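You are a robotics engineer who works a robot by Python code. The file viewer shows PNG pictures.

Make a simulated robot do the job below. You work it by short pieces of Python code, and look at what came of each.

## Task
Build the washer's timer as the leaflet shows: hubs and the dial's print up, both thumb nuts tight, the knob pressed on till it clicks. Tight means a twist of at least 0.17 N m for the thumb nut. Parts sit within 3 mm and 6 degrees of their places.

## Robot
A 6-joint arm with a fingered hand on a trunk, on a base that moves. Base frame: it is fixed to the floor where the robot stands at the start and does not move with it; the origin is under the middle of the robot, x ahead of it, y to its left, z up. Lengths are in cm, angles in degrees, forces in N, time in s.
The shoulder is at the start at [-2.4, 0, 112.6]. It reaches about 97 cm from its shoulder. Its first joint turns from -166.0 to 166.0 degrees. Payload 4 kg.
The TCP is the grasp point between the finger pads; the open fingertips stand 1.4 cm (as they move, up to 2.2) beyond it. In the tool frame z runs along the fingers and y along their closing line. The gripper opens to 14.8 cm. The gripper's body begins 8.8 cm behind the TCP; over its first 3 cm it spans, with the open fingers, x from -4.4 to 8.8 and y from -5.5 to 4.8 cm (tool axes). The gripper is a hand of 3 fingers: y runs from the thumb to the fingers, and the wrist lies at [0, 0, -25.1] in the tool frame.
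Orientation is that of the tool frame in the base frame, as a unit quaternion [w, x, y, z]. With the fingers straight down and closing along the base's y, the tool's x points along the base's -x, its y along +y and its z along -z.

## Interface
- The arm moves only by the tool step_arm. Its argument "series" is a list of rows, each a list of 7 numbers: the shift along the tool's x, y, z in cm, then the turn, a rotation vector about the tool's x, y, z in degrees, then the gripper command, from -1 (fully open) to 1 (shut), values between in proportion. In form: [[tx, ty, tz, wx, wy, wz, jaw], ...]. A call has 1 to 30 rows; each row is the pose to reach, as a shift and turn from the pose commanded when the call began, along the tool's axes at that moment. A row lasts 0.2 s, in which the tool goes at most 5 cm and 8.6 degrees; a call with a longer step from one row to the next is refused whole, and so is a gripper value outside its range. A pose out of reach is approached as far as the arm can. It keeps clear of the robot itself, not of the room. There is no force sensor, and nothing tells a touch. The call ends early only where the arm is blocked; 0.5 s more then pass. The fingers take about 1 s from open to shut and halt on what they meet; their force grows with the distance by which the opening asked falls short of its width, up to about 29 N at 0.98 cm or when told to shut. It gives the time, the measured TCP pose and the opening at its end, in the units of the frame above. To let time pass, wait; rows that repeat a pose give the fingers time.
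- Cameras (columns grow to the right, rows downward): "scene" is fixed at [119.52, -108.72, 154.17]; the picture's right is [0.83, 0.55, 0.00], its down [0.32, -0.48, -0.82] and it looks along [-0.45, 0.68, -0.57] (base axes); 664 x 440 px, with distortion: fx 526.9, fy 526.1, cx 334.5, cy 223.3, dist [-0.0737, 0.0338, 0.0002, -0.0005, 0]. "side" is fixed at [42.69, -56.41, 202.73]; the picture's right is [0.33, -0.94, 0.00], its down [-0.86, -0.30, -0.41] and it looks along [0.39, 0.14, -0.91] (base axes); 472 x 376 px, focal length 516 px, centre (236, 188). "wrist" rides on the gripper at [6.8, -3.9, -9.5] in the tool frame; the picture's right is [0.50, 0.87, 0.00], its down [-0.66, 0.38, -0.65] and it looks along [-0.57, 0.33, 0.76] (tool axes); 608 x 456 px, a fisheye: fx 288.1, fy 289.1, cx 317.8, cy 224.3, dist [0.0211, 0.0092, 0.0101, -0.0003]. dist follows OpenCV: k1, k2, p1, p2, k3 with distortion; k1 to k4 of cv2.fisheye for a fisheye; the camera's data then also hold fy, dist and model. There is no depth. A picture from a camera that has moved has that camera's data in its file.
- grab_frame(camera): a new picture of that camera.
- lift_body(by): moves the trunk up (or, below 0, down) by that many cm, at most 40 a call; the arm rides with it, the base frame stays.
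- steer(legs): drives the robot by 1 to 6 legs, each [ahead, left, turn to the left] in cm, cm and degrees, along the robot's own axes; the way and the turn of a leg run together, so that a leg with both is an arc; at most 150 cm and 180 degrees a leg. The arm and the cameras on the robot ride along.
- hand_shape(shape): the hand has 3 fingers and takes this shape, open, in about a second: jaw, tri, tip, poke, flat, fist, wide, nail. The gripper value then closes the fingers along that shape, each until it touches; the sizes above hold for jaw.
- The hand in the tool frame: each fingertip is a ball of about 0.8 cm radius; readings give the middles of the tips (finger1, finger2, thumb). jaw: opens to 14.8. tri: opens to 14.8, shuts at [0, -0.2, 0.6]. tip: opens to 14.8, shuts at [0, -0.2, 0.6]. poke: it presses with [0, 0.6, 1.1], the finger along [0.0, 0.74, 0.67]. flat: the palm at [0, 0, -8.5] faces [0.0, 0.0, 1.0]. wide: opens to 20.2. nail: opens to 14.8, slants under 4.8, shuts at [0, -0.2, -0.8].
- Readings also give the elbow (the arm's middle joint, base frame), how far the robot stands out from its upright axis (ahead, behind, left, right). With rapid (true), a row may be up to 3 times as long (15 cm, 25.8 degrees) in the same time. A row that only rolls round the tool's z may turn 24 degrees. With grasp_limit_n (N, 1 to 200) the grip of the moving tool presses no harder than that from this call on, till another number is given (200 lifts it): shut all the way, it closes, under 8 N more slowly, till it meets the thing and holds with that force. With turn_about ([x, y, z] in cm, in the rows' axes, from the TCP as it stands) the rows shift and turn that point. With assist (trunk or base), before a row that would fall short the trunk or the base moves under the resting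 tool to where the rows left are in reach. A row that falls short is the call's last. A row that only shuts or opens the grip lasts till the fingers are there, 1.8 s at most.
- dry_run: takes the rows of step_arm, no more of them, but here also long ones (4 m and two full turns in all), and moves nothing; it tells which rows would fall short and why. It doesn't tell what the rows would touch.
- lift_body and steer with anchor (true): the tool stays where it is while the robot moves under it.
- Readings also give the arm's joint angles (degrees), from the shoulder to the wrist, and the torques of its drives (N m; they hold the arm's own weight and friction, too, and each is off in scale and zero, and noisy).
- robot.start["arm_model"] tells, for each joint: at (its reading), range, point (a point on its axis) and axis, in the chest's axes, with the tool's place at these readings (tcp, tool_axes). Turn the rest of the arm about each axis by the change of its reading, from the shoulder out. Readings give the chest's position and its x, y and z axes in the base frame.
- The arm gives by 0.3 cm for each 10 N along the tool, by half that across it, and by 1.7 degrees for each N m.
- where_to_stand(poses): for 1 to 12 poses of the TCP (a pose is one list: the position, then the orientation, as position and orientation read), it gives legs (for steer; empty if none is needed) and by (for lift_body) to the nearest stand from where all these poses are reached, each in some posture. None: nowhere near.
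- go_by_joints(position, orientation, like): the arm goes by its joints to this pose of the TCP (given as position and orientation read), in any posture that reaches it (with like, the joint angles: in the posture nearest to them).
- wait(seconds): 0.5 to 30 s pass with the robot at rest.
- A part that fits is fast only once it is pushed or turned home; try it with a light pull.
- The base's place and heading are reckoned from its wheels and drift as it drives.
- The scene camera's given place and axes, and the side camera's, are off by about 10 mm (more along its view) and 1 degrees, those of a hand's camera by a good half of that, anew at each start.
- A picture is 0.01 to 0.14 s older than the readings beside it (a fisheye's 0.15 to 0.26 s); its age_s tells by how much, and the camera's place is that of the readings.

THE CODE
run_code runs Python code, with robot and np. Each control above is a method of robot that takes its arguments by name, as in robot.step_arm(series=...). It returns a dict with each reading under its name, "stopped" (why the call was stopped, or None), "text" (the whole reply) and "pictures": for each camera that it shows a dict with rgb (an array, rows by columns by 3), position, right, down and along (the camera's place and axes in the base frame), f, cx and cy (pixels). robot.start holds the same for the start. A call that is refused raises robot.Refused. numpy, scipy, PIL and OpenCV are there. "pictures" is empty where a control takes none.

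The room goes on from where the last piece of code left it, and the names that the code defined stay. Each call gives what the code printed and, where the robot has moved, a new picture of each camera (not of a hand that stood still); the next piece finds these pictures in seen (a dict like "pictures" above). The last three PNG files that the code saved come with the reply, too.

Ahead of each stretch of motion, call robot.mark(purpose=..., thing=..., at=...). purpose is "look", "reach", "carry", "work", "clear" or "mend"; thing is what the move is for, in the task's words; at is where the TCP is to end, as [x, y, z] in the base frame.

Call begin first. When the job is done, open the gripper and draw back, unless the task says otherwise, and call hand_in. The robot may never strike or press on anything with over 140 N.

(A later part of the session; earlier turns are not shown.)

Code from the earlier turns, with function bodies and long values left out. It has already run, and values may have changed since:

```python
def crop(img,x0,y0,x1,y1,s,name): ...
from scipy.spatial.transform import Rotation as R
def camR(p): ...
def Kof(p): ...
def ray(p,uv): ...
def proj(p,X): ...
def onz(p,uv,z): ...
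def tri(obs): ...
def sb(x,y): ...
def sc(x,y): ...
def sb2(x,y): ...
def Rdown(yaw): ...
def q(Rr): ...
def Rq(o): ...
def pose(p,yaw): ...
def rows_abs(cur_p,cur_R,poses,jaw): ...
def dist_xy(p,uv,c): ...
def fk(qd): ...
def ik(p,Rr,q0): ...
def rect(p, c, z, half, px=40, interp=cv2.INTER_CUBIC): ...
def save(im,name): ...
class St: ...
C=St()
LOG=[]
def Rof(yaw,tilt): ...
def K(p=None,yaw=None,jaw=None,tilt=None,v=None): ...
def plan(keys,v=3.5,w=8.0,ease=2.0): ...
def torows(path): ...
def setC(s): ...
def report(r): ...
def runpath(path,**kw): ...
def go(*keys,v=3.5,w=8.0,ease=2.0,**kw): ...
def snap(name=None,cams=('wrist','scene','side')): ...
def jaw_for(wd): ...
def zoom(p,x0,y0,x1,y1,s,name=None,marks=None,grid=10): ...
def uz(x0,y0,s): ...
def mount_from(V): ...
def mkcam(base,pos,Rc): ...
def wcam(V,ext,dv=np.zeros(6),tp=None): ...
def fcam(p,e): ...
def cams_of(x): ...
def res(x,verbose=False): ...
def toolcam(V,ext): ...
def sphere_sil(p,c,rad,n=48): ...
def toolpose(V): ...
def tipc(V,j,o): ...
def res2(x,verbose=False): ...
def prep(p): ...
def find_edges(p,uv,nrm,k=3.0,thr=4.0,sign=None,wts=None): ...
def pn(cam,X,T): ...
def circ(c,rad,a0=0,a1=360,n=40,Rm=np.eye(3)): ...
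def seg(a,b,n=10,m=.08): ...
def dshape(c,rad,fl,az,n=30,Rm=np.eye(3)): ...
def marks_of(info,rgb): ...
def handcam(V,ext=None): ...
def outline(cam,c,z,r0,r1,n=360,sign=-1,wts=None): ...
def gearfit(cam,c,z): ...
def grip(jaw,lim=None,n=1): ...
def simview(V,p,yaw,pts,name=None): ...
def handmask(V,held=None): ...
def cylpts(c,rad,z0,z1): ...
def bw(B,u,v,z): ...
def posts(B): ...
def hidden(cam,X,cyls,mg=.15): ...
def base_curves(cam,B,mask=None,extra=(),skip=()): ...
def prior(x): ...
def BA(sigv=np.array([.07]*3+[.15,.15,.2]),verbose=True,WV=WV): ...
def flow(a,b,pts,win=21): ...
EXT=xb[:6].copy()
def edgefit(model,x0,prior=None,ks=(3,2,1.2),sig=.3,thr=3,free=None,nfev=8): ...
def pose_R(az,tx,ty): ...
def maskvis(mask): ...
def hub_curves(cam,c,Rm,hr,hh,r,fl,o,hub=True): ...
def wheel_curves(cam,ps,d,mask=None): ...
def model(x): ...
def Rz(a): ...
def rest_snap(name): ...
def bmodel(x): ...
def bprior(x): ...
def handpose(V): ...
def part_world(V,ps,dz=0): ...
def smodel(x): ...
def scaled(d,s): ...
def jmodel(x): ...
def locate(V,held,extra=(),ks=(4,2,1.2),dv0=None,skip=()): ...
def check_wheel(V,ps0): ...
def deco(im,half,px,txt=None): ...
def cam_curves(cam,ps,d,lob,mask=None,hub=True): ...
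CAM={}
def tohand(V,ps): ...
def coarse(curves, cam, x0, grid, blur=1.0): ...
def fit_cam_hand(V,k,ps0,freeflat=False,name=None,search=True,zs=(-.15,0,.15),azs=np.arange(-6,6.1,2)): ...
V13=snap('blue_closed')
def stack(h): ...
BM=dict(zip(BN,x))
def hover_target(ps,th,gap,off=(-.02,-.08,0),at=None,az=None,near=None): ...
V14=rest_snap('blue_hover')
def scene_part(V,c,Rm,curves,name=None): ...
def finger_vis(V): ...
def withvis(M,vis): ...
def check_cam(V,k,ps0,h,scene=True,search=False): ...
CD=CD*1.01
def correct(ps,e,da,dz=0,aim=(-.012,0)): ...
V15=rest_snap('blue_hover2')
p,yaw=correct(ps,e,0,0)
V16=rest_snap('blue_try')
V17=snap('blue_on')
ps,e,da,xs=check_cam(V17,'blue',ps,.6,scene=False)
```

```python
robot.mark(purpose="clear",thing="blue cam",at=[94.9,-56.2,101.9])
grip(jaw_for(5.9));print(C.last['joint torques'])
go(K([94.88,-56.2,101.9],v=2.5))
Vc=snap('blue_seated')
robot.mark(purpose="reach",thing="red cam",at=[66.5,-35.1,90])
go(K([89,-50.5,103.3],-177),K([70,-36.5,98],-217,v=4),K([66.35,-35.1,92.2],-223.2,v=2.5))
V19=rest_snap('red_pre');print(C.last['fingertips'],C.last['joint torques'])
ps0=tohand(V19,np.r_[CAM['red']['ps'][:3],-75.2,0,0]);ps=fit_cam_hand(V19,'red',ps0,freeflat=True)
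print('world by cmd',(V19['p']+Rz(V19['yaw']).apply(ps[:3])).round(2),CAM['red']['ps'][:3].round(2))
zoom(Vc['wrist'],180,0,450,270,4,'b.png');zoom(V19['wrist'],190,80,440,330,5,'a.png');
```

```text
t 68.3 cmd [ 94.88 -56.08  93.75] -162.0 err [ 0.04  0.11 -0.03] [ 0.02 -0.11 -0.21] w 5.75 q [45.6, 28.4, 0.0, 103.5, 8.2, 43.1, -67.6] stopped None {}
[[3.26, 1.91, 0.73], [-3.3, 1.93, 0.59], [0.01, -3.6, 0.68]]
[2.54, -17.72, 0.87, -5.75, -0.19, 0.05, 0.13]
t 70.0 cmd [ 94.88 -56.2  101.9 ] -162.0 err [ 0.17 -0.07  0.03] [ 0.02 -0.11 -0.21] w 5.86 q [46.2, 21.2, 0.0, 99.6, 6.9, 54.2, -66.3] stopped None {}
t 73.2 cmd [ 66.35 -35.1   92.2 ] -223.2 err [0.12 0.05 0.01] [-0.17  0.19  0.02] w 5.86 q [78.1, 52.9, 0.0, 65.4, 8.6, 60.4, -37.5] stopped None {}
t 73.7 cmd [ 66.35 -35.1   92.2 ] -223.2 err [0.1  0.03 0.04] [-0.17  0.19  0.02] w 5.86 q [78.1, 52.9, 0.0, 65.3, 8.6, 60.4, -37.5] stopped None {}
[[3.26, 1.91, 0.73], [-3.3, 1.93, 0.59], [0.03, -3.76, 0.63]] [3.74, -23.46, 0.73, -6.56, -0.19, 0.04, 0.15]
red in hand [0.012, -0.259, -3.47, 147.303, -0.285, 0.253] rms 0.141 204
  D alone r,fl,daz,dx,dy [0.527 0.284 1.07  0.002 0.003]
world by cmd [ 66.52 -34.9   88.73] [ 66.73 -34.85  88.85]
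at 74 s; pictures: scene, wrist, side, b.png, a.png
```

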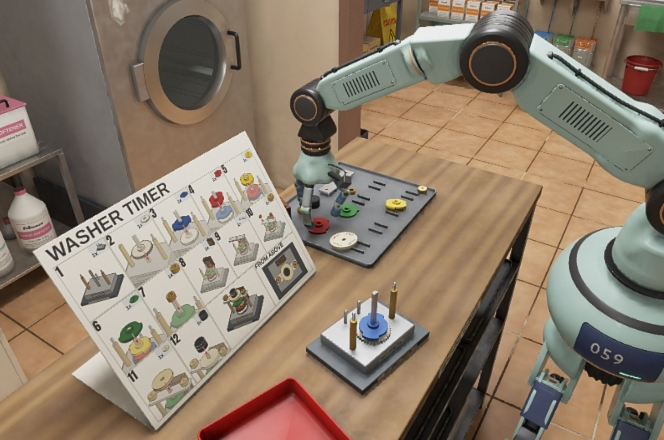

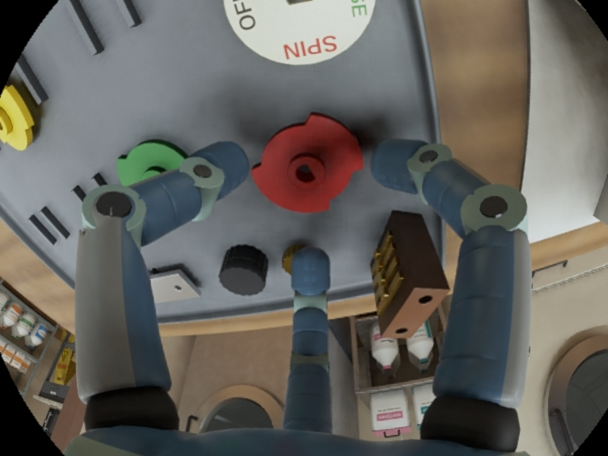

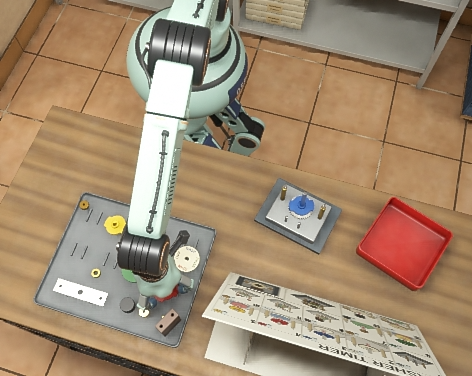

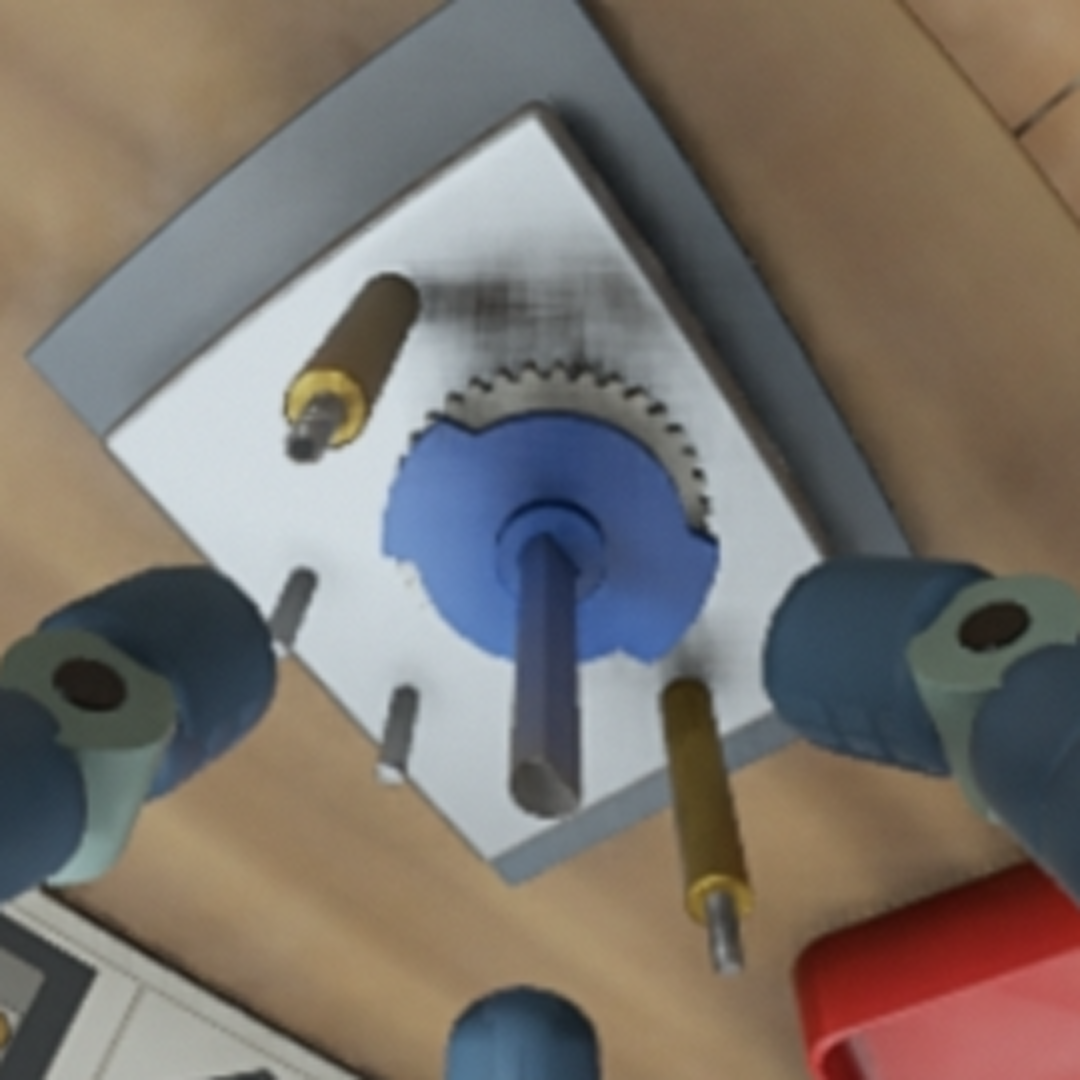

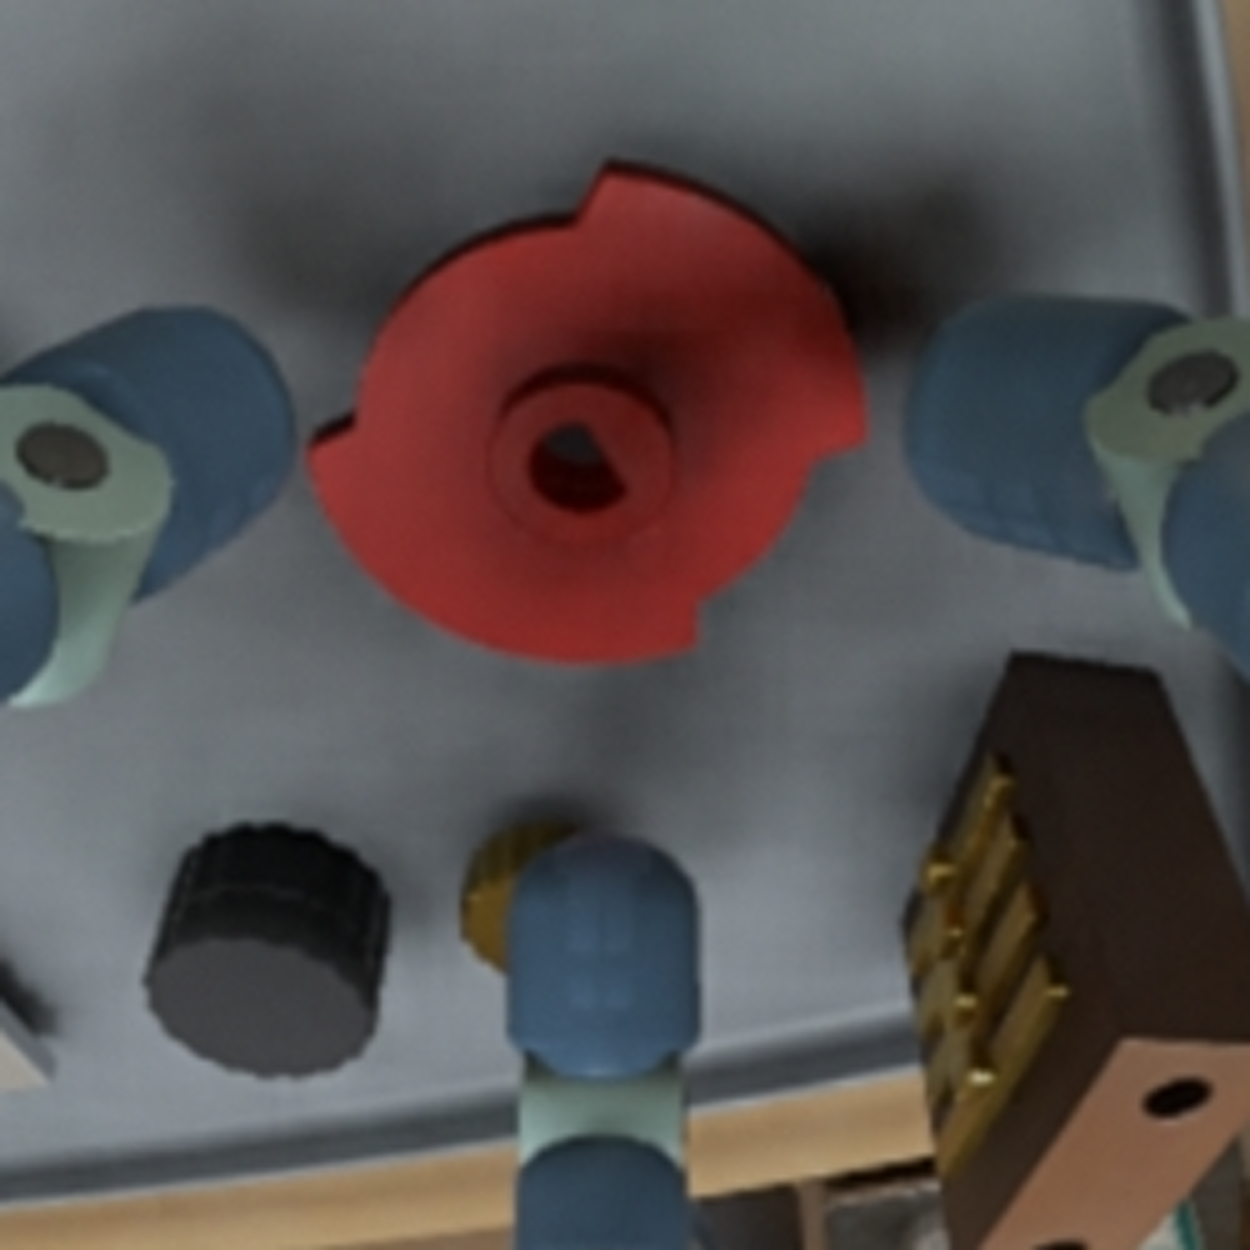

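```python
d=Rz(C.yaw).apply([ps[0]-.07,ps[1]+.24,0])
go(K([*(C.p+d)[:2],89.8],v=.8),ease=1.5)
V20=rest_snap('red_down');print(C.last['fingertips'],C.last['joint torques'])
ps=fit_cam_hand(V20,'red',np.array([.07,-.24,-1.1,ps[3],0,0]),name='a.png')
zoom(V20['scene'],280,185,360,250,14,'b.png');
```

```text
t 74.9 cmd [ 66.41 -35.13  89.8 ] -223.2 err [0.19 0.16 0.11] [-0.02  0.26  0.02] w 5.86 q [77.8, 54.6, 0.0, 66.0, 8.8, 57.9, -37.6] stopped None {}
t 75.4 cmd [ 66.41 -35.13  89.8 ] -223.2 err [0.22 0.14 0.07] [-0.17  0.19  0.02] w 5.87 q [77.8, 54.6, 0.0, 66.0, 8.8, 57.9, -37.7] stopped None {}
[[3.13, 1.89, 0.54], [-3.19, 1.84, 0.52], [0.03, -3.76, 0.63]] [4.64, -21.75, 0.72, -6.43, -0.23, 0.16, 0.07]
red in hand [0.079, -0.235, -1.158, 148.033, -0.17, 0.197] rms 0.148 197
at 75 s; pictures: scene, wrist, side, a.png, b.png
```

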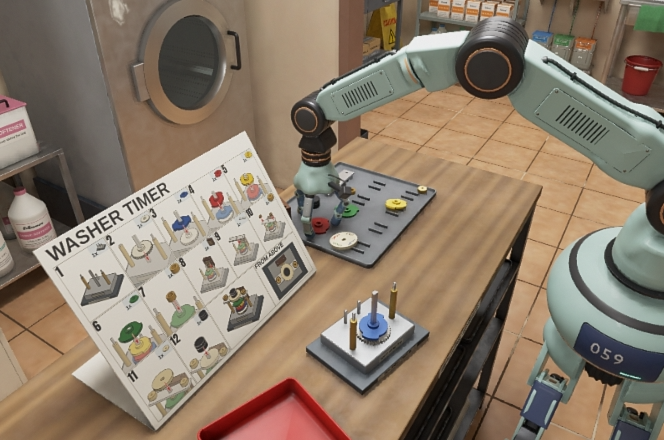

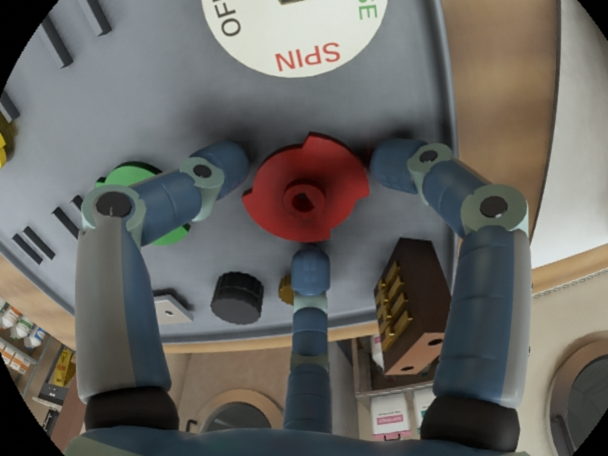

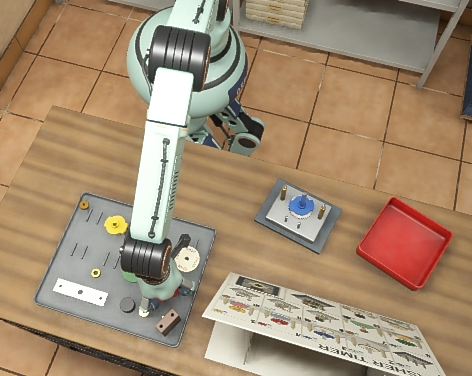

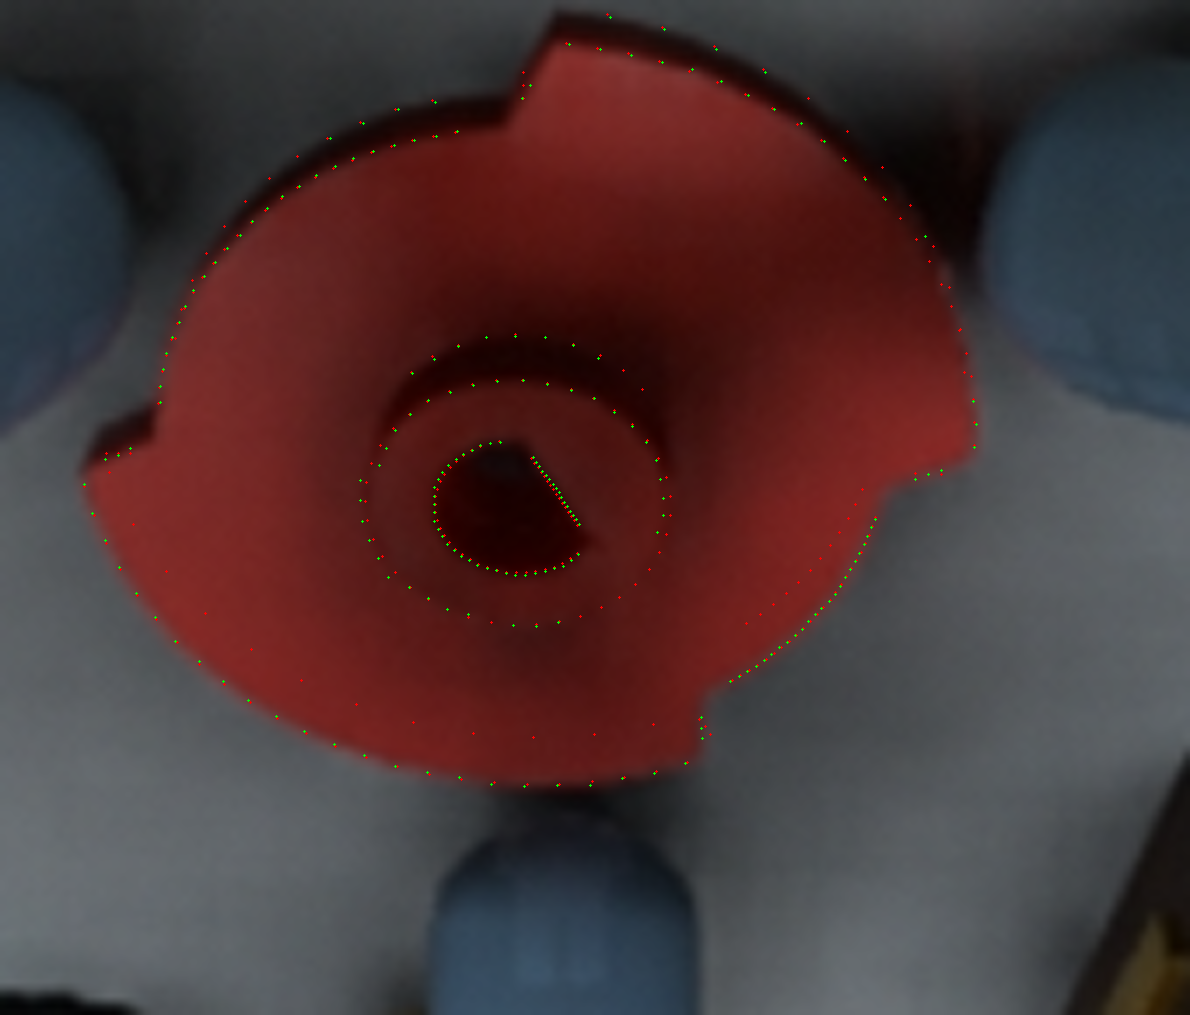

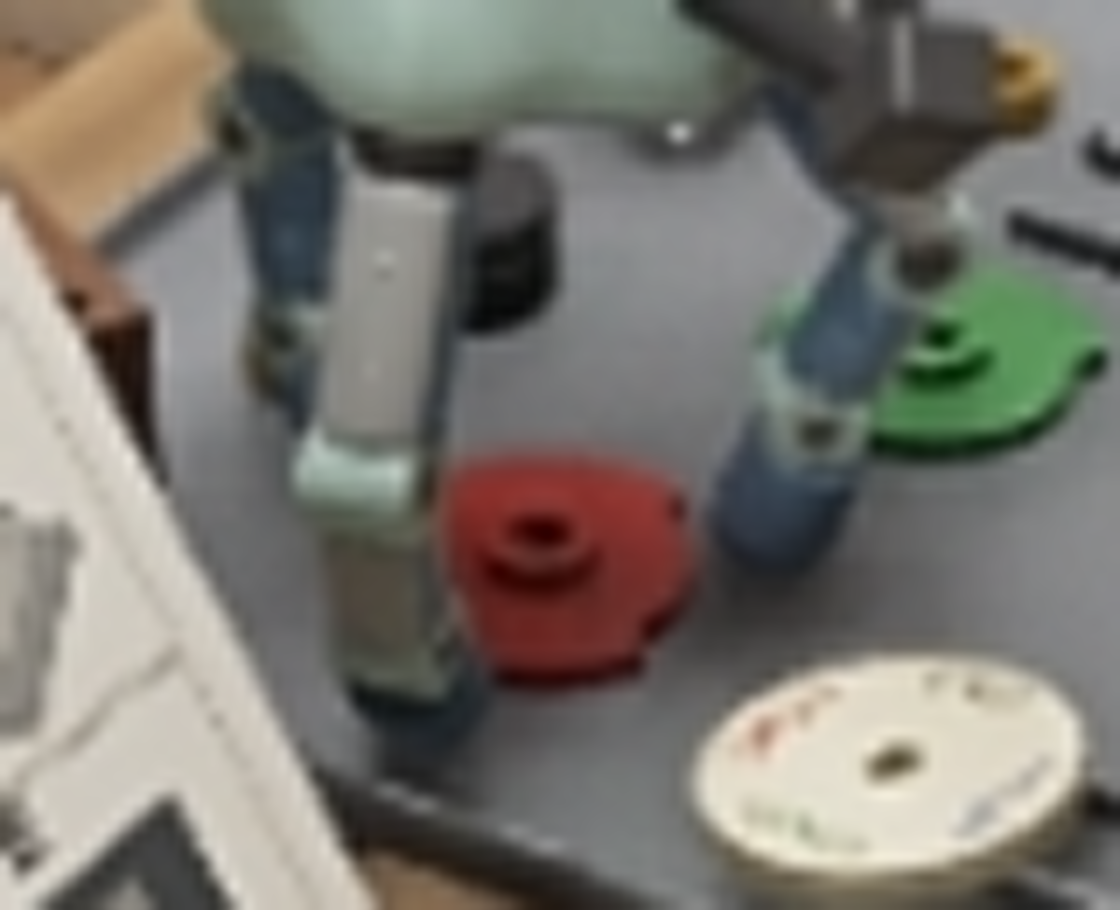

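```python
go(K(C.p+[0,0,-.17],jaw=jaw_for(5.3),v=.2),ease=1);print(C.last['joint torques'])
grip(1,10);print(C.last['joint torques'])
V21=snap('red_closed');prep(V21['wrist']);ps=fit_cam_hand(V21,'red',ps+[0,0,.15,0,0,0],name='a.png')
robot.mark(purpose="carry",thing="red cam",at=[94.8,-57.2,95.2])
go(K(C.p+[0,0,1.2],v=.6),ease=1)
V22=rest_snap('red_lift');print(C.last['fingertips'],C.last['joint torques']);ps2=fit_cam_hand(V22,'red',ps,name='b.png',zs=(-1.2,-.9,-.6,-.3,-.15,0,.15))
```

```text
t 76.3 cmd [ 66.41 -35.13  89.63] -223.2 err [0.18 0.14 0.32] [-0.02  0.26  0.02] w 5.23 q [77.8, 54.7, 0.0, 65.7, 8.7, 58.2, -37.6] stopped None {}
[4.45, -18.29, 0.8, -4.11, -0.2, 0.04, 0.22]
t 77.5 cmd [ 66.41 -35.13  89.63] -223.2 err [-0.02  0.08  0.21] [0.04 0.11 0.02] w 4.08 q [77.8, 54.8, 0.0, 65.7, 8.7, 58.1, -37.6] stopped None {}
[[2.36, 1.34, 0.61], [-2.42, 1.35, 0.6], [0.01, -2.8, 0.59]]
[3.44, -19.92, 0.79, -5.02, 0.09, -0.15, 0.07]
red in hand [0.059, -0.686, -1.132, 147.153, -0.182, 0.719] rms 0.135 152
t 78.8 cmd [ 66.41 -35.13  90.83] -223.2 err [0.03 0.12 0.05] [-0.17  0.19  0.02] w 3.86 q [77.9, 54.2, 0.0, 65.2, 8.7, 59.2, -37.5] stopped None {}
t 79.3 cmd [ 66.41 -35.13  90.83] -223.2 err [0.05 0.12 0.04] [-0.17  0.19  0.02] w 3.9 q [77.9, 54.2, 0.0, 65.2, 8.7, 59.2, -37.5] stopped None {}
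[[2.23, 1.52, 0.67], [-2.22, 1.37, 0.56], [0.04, -2.69, 0.64]] [4.14, -23.77, 0.81, -6.88, -0.14, 0.07, 0.16]
red in hand [0.049, -0.591, -1.252, 146.733, -1.843, 0.67] rms 0.173 159
at 79 s; pictures: scene, wrist, side, a.png, b.png
```

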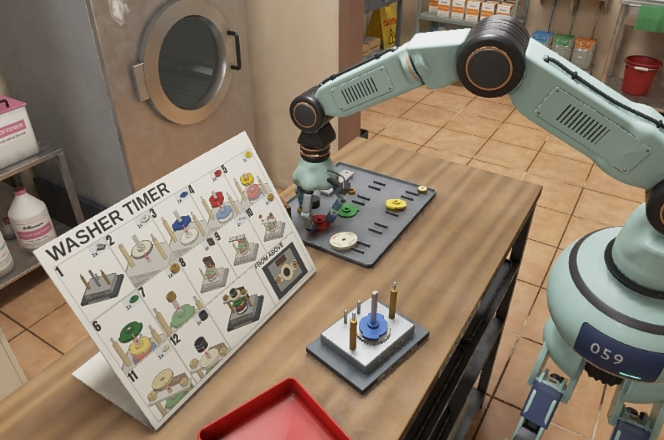

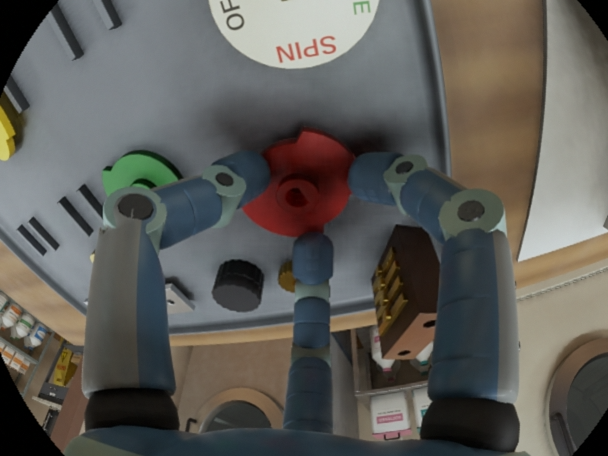

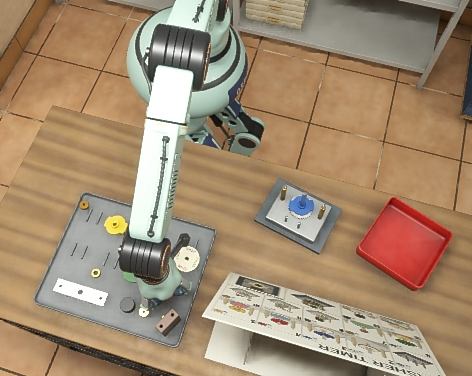

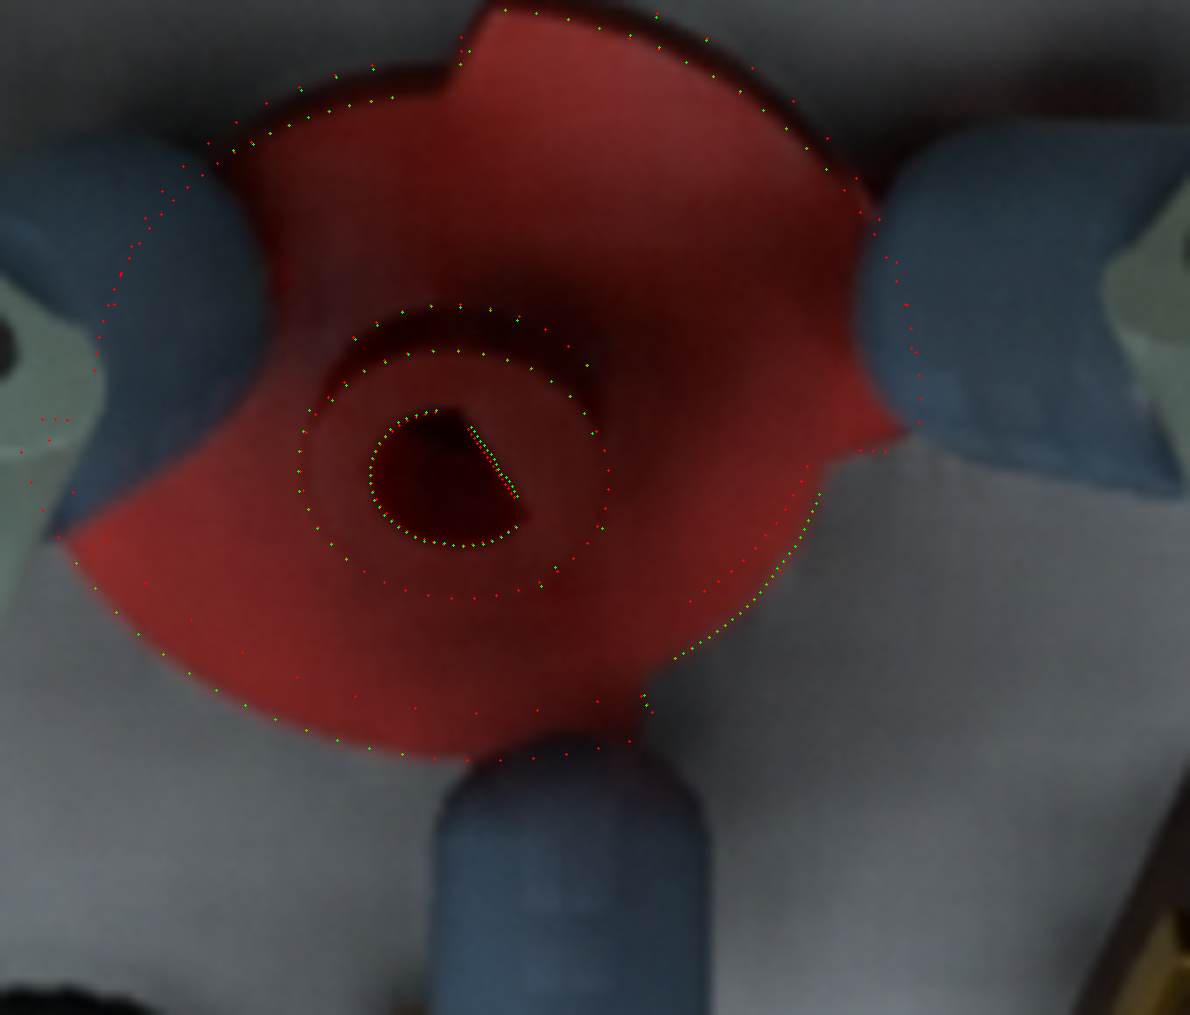

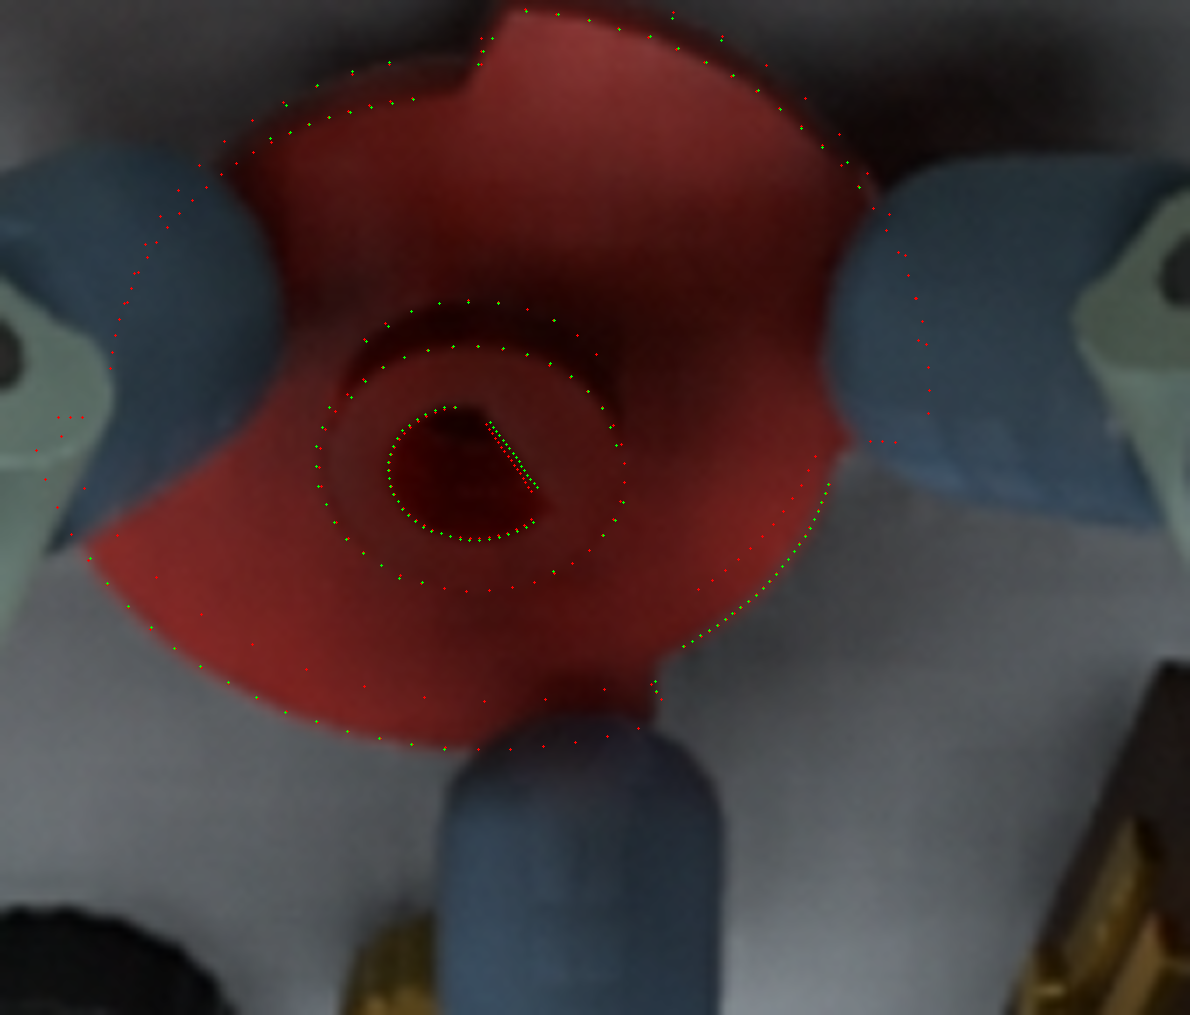

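```python
save(np.vstack([np.hstack([zoom(V['scene'],295,195,345,245,10) for V in (V20,V21,V22)]),np.hstack([zoom(np.clip(V['wrist']['rgb']*1.8,0,255).astype(np.uint8),210,115,410,275,2.5) for V in (V20,V21,V22)])]),'a.png')
tc=toolcam(V22,EXT)
zoom(np.clip(V22['wrist']['rgb']*1.8,0,255).astype(np.uint8),190,115,430,295,6,'b.png',[(proj(tc,sphere_sil(tc,np.array(f),.8)),(255,255,0)) for f in V22['r']['fingertips']]);
```

```text
at 79 s; pictures: a.png, b.png
```

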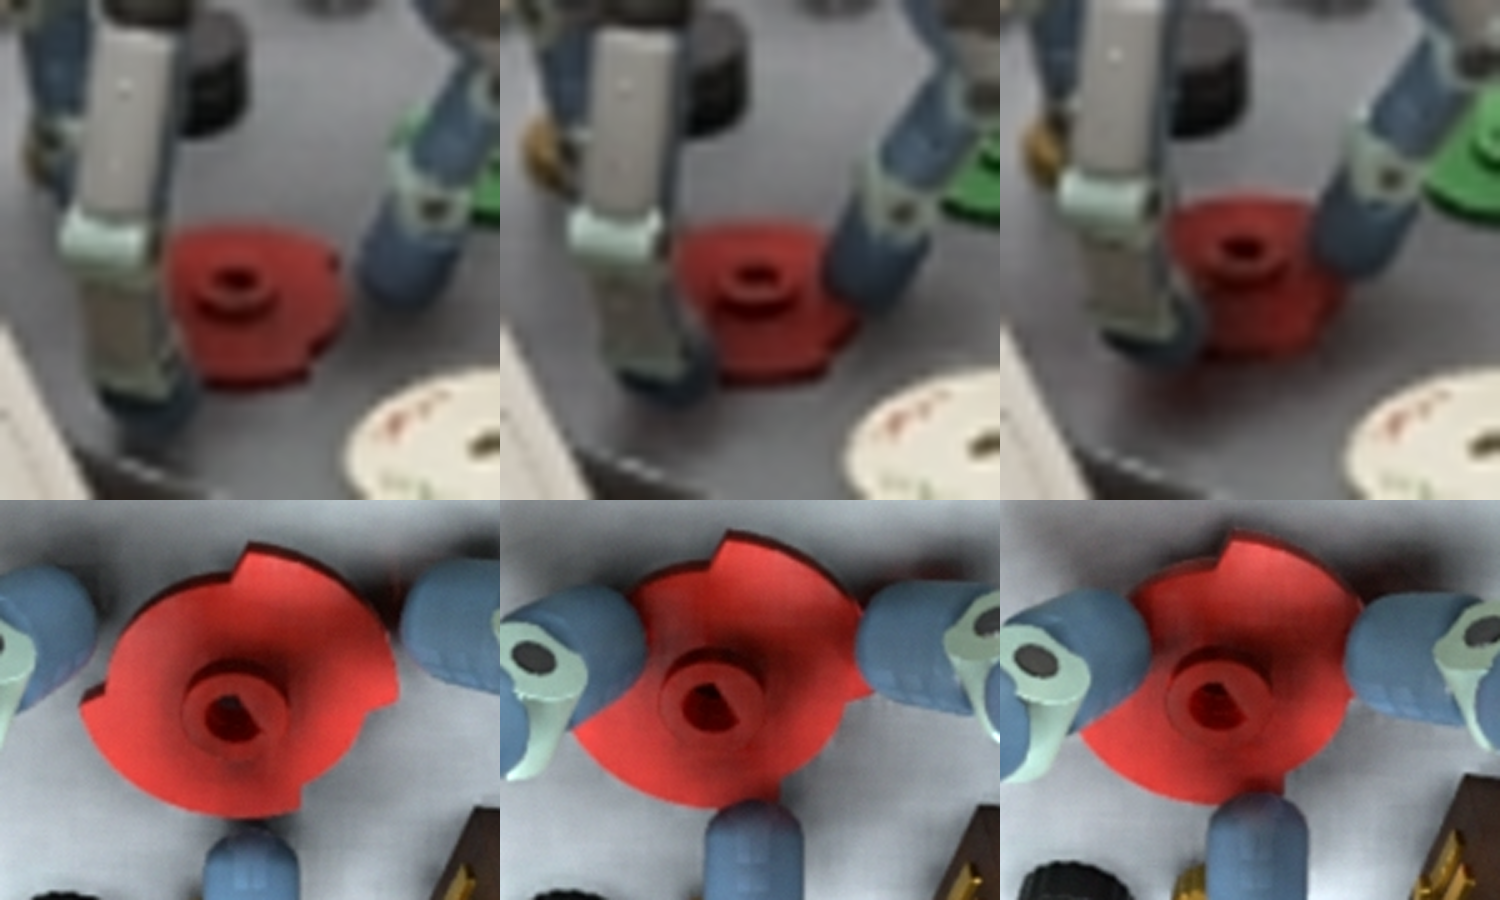

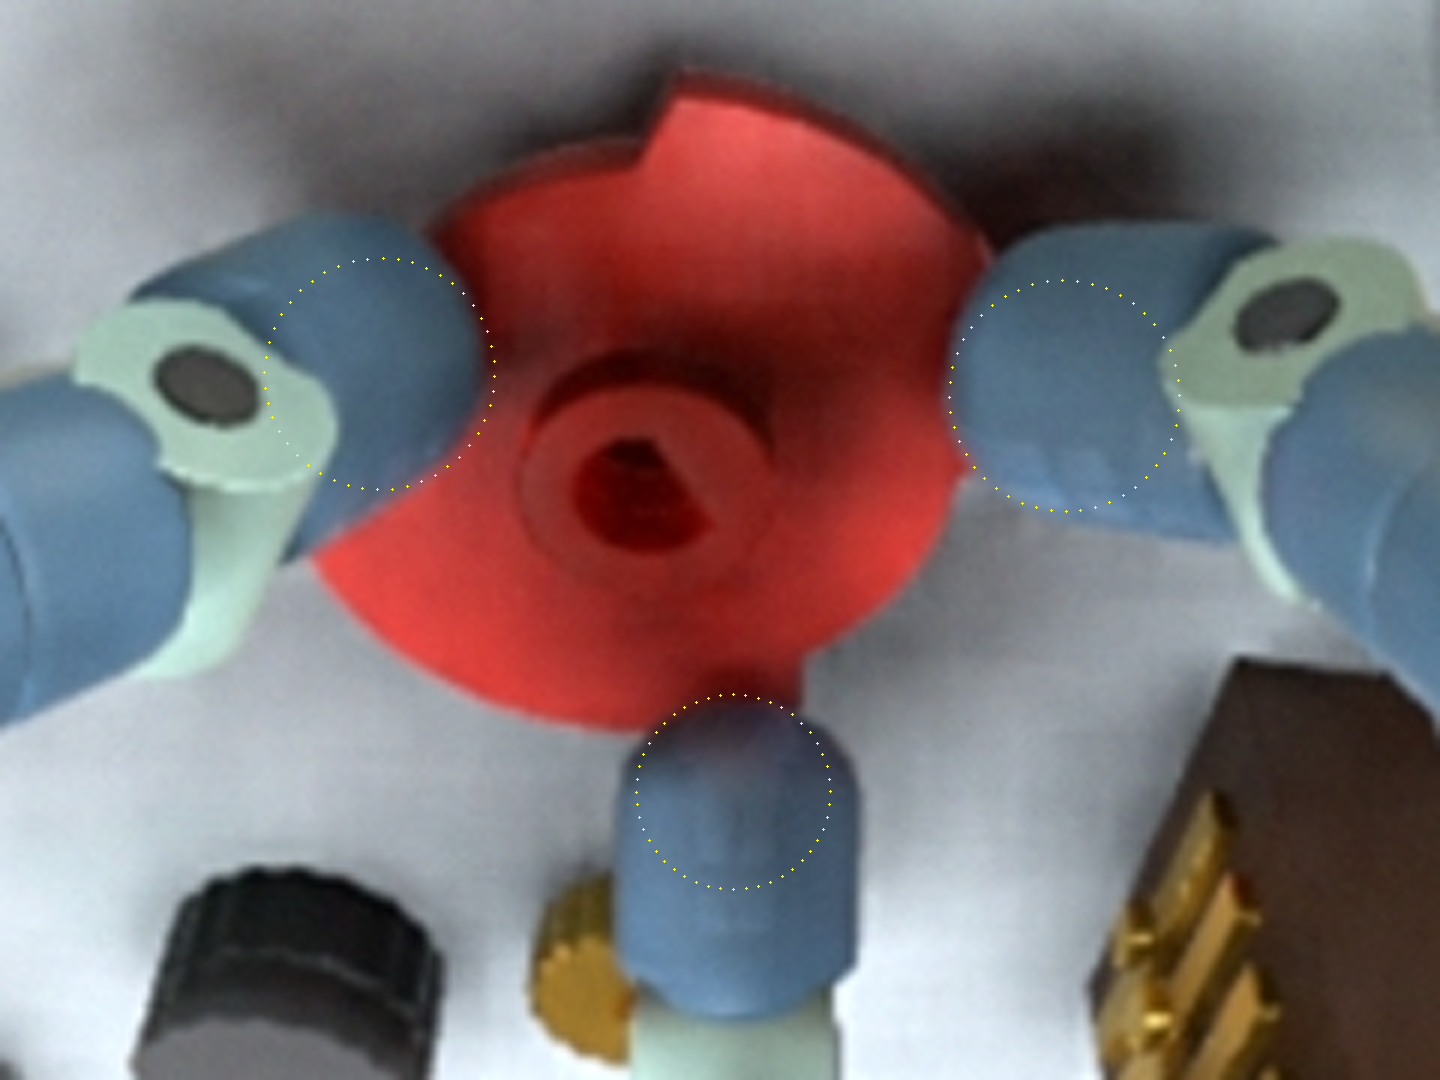

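```python
robot.wait(seconds=0.7)
V23=rest_snap('red_lift2');print(C.last['fingertips']);ps3=fit_cam_hand(V23,'red',ps2,search=False)
for V in (V13,V14,V16): print(V['r']['fingertips'])
```

```text
t 80.5 cmd [ 66.41 -35.13  90.83] -223.2 err [0.05 0.13 0.04] [-0.17  0.19  0.02] w 3.9 q [77.9, 54.2, 0.0, 65.2, 8.7, 59.2, -37.5] stopped None {}
[[2.23, 1.52, 0.67], [-2.22, 1.37, 0.56], [0.04, -2.69, 0.64]]
red in hand [0.051, -0.588, -1.256, 146.576, -1.884, 0.601] rms 0.16 158
[[2.69, 1.39, 0.52], [-2.67, 1.56, 0.54], [-0.04, -3.02, 0.5]]
[[2.47, 1.48, 0.63], [-2.83, 1.61, 0.65], [-0.05, -2.69, 0.61]]
[[2.47, 1.48, 0.63], [-2.71, 1.72, 0.62], [-0.05, -2.65, 0.54]]
at 81 s; pictures: scene, wrist, side
```

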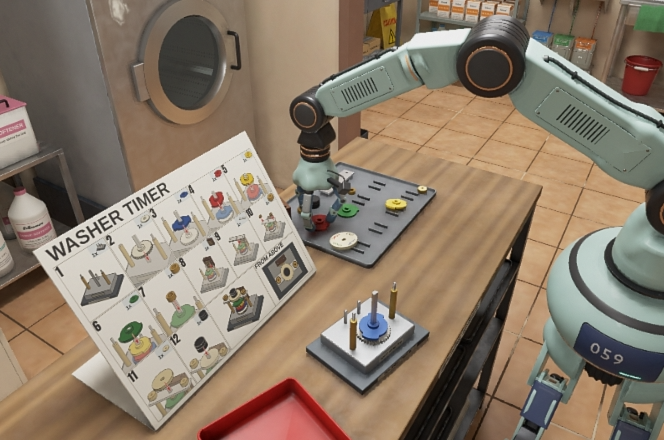

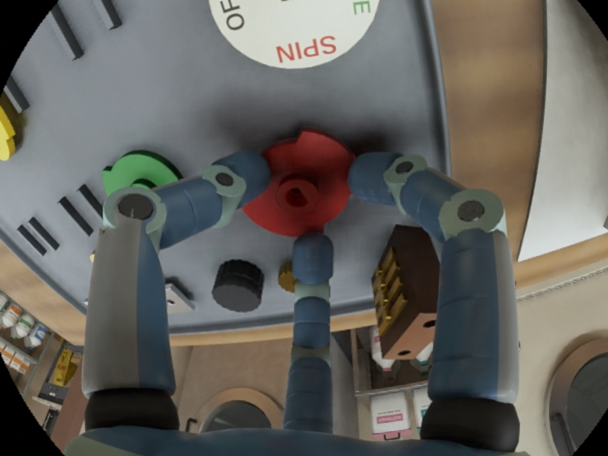

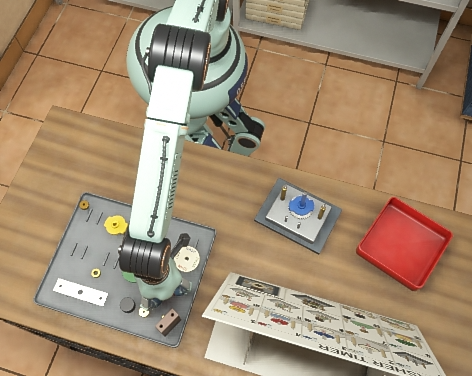

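```python
def yaw_tilt(Rh,near):
    ez=Rh.apply([0,0,1]);ax=np.cross([0,0,1],ez);s_=np.linalg.norm(ax);tv=ax/max(s_,1e-9)*np.degrees(np.arcsin(s_))
    y=(R.from_rotvec(tv,degrees=True).inv()*Rh).as_rotvec(degrees=True)[2];return y+360*np.round((near-y)/360),tv[:2]
def hover_target(ps,th,gap,off=(0,-.04,.05),at=None,az=None,near=None,lev=1.):
    az=BM['az'] if az is None else az
    Rh=Rz(az+.1)*R.from_matrix(pose_R(ps[3],ps[4]*lev,ps[5]*lev)).inv();yaw,tilt=yaw_tilt(Rh,C.yaw if near is None else near)
    b=ps[:3]+pose_R(*ps[3:6])@[0,0,-th]
    return (bw(BM,0,0,BM['h']) if at is None else at)+[0,0,gap]-Rh.apply(b)-np.array(off),yaw,tilt
def correct(ps,e,da,dz=0,aim=(-.012,0),th=.5,tl=None):
    Rh=C.R*Rdown(0).inv();dR=Rz(-da)
    if tl is not None: dR=R.from_rotvec([tl[1],-tl[0],0],degrees=True)*dR
    b=ps[:3]+pose_R(*ps[3:6])@[0,0,-th];yaw,tilt=yaw_tilt(dR*Rh,C.yaw)
    return C.p+Rh.apply(b)-(dR*Rh).apply(b)-np.array([e[0]-aim[0],e[1]-aim[1],-dz]),yaw,tilt
ps=ps3;tgt,yaw,tilt=hover_target(ps,.5,.35,near=-160,lev=.8);print(tgt,yaw,tilt)
go(K(C.p+[.5,0,3.5],v=1.5),K([72,-38,100],-210),K([90,-52.5,104.7],yaw-8,tilt=tilt),K(tgt+[-.3,.2,1.4],yaw,v=2),K(tgt,v=1),v=3,w=6,ease=3)
V24=rest_snap('red_hover');print(C.last['fingertips']);ps,e,da,xs=check_cam(V24,'red',ps,1.7,search=True)
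```

```text
[ 95.13375509 -57.33227184 102.05086564] -154.4285314581099 [-1.56716726 -0.21658613]
t 85.3 cmd [ 95.13 -57.33 102.05] -154.4 err [-0.   -0.1   0.12] [-0.17 -0.41 -0.14] w 3.9 q [45.8, 21.7, 0.0, 98.4, 8.7, 54.1, -74.7] stopped None {}
t 85.8 cmd [ 95.13 -57.33 102.05] -154.4 err [ 0.01 -0.11  0.09] [-0.17 -0.41 -0.14] w 3.9 q [45.8, 21.7, 0.0, 98.4, 8.7, 54.1, -74.7] stopped None {}
[[2.16, 1.47, 0.6], [-2.22, 1.37, 0.56], [0.04, -2.69, 0.64]]
red in hand [0.092, -0.568, -1.317, 147.647, -1.621, -0.118] rms 0.15 160
dv [-0.03  0.01 -0.01 -0.01  0.33  0.1 ] rms 0.095 160 hand-cmd [-0.023 -0.22   0.08 ] [-0.16 -0.08  0.12]
bottom - shaft top [-0.054 -0.229  0.318] az err 1.28 tilt [0.51 0.32] tau [2.38, -16.98, 0.59, -6.56, -0.19, 0.05, 0.13]
scene says: right -0.036 down -0.055 rms 0.18
at 86 s; pictures: scene, wrist, side, b.png, a.png
```

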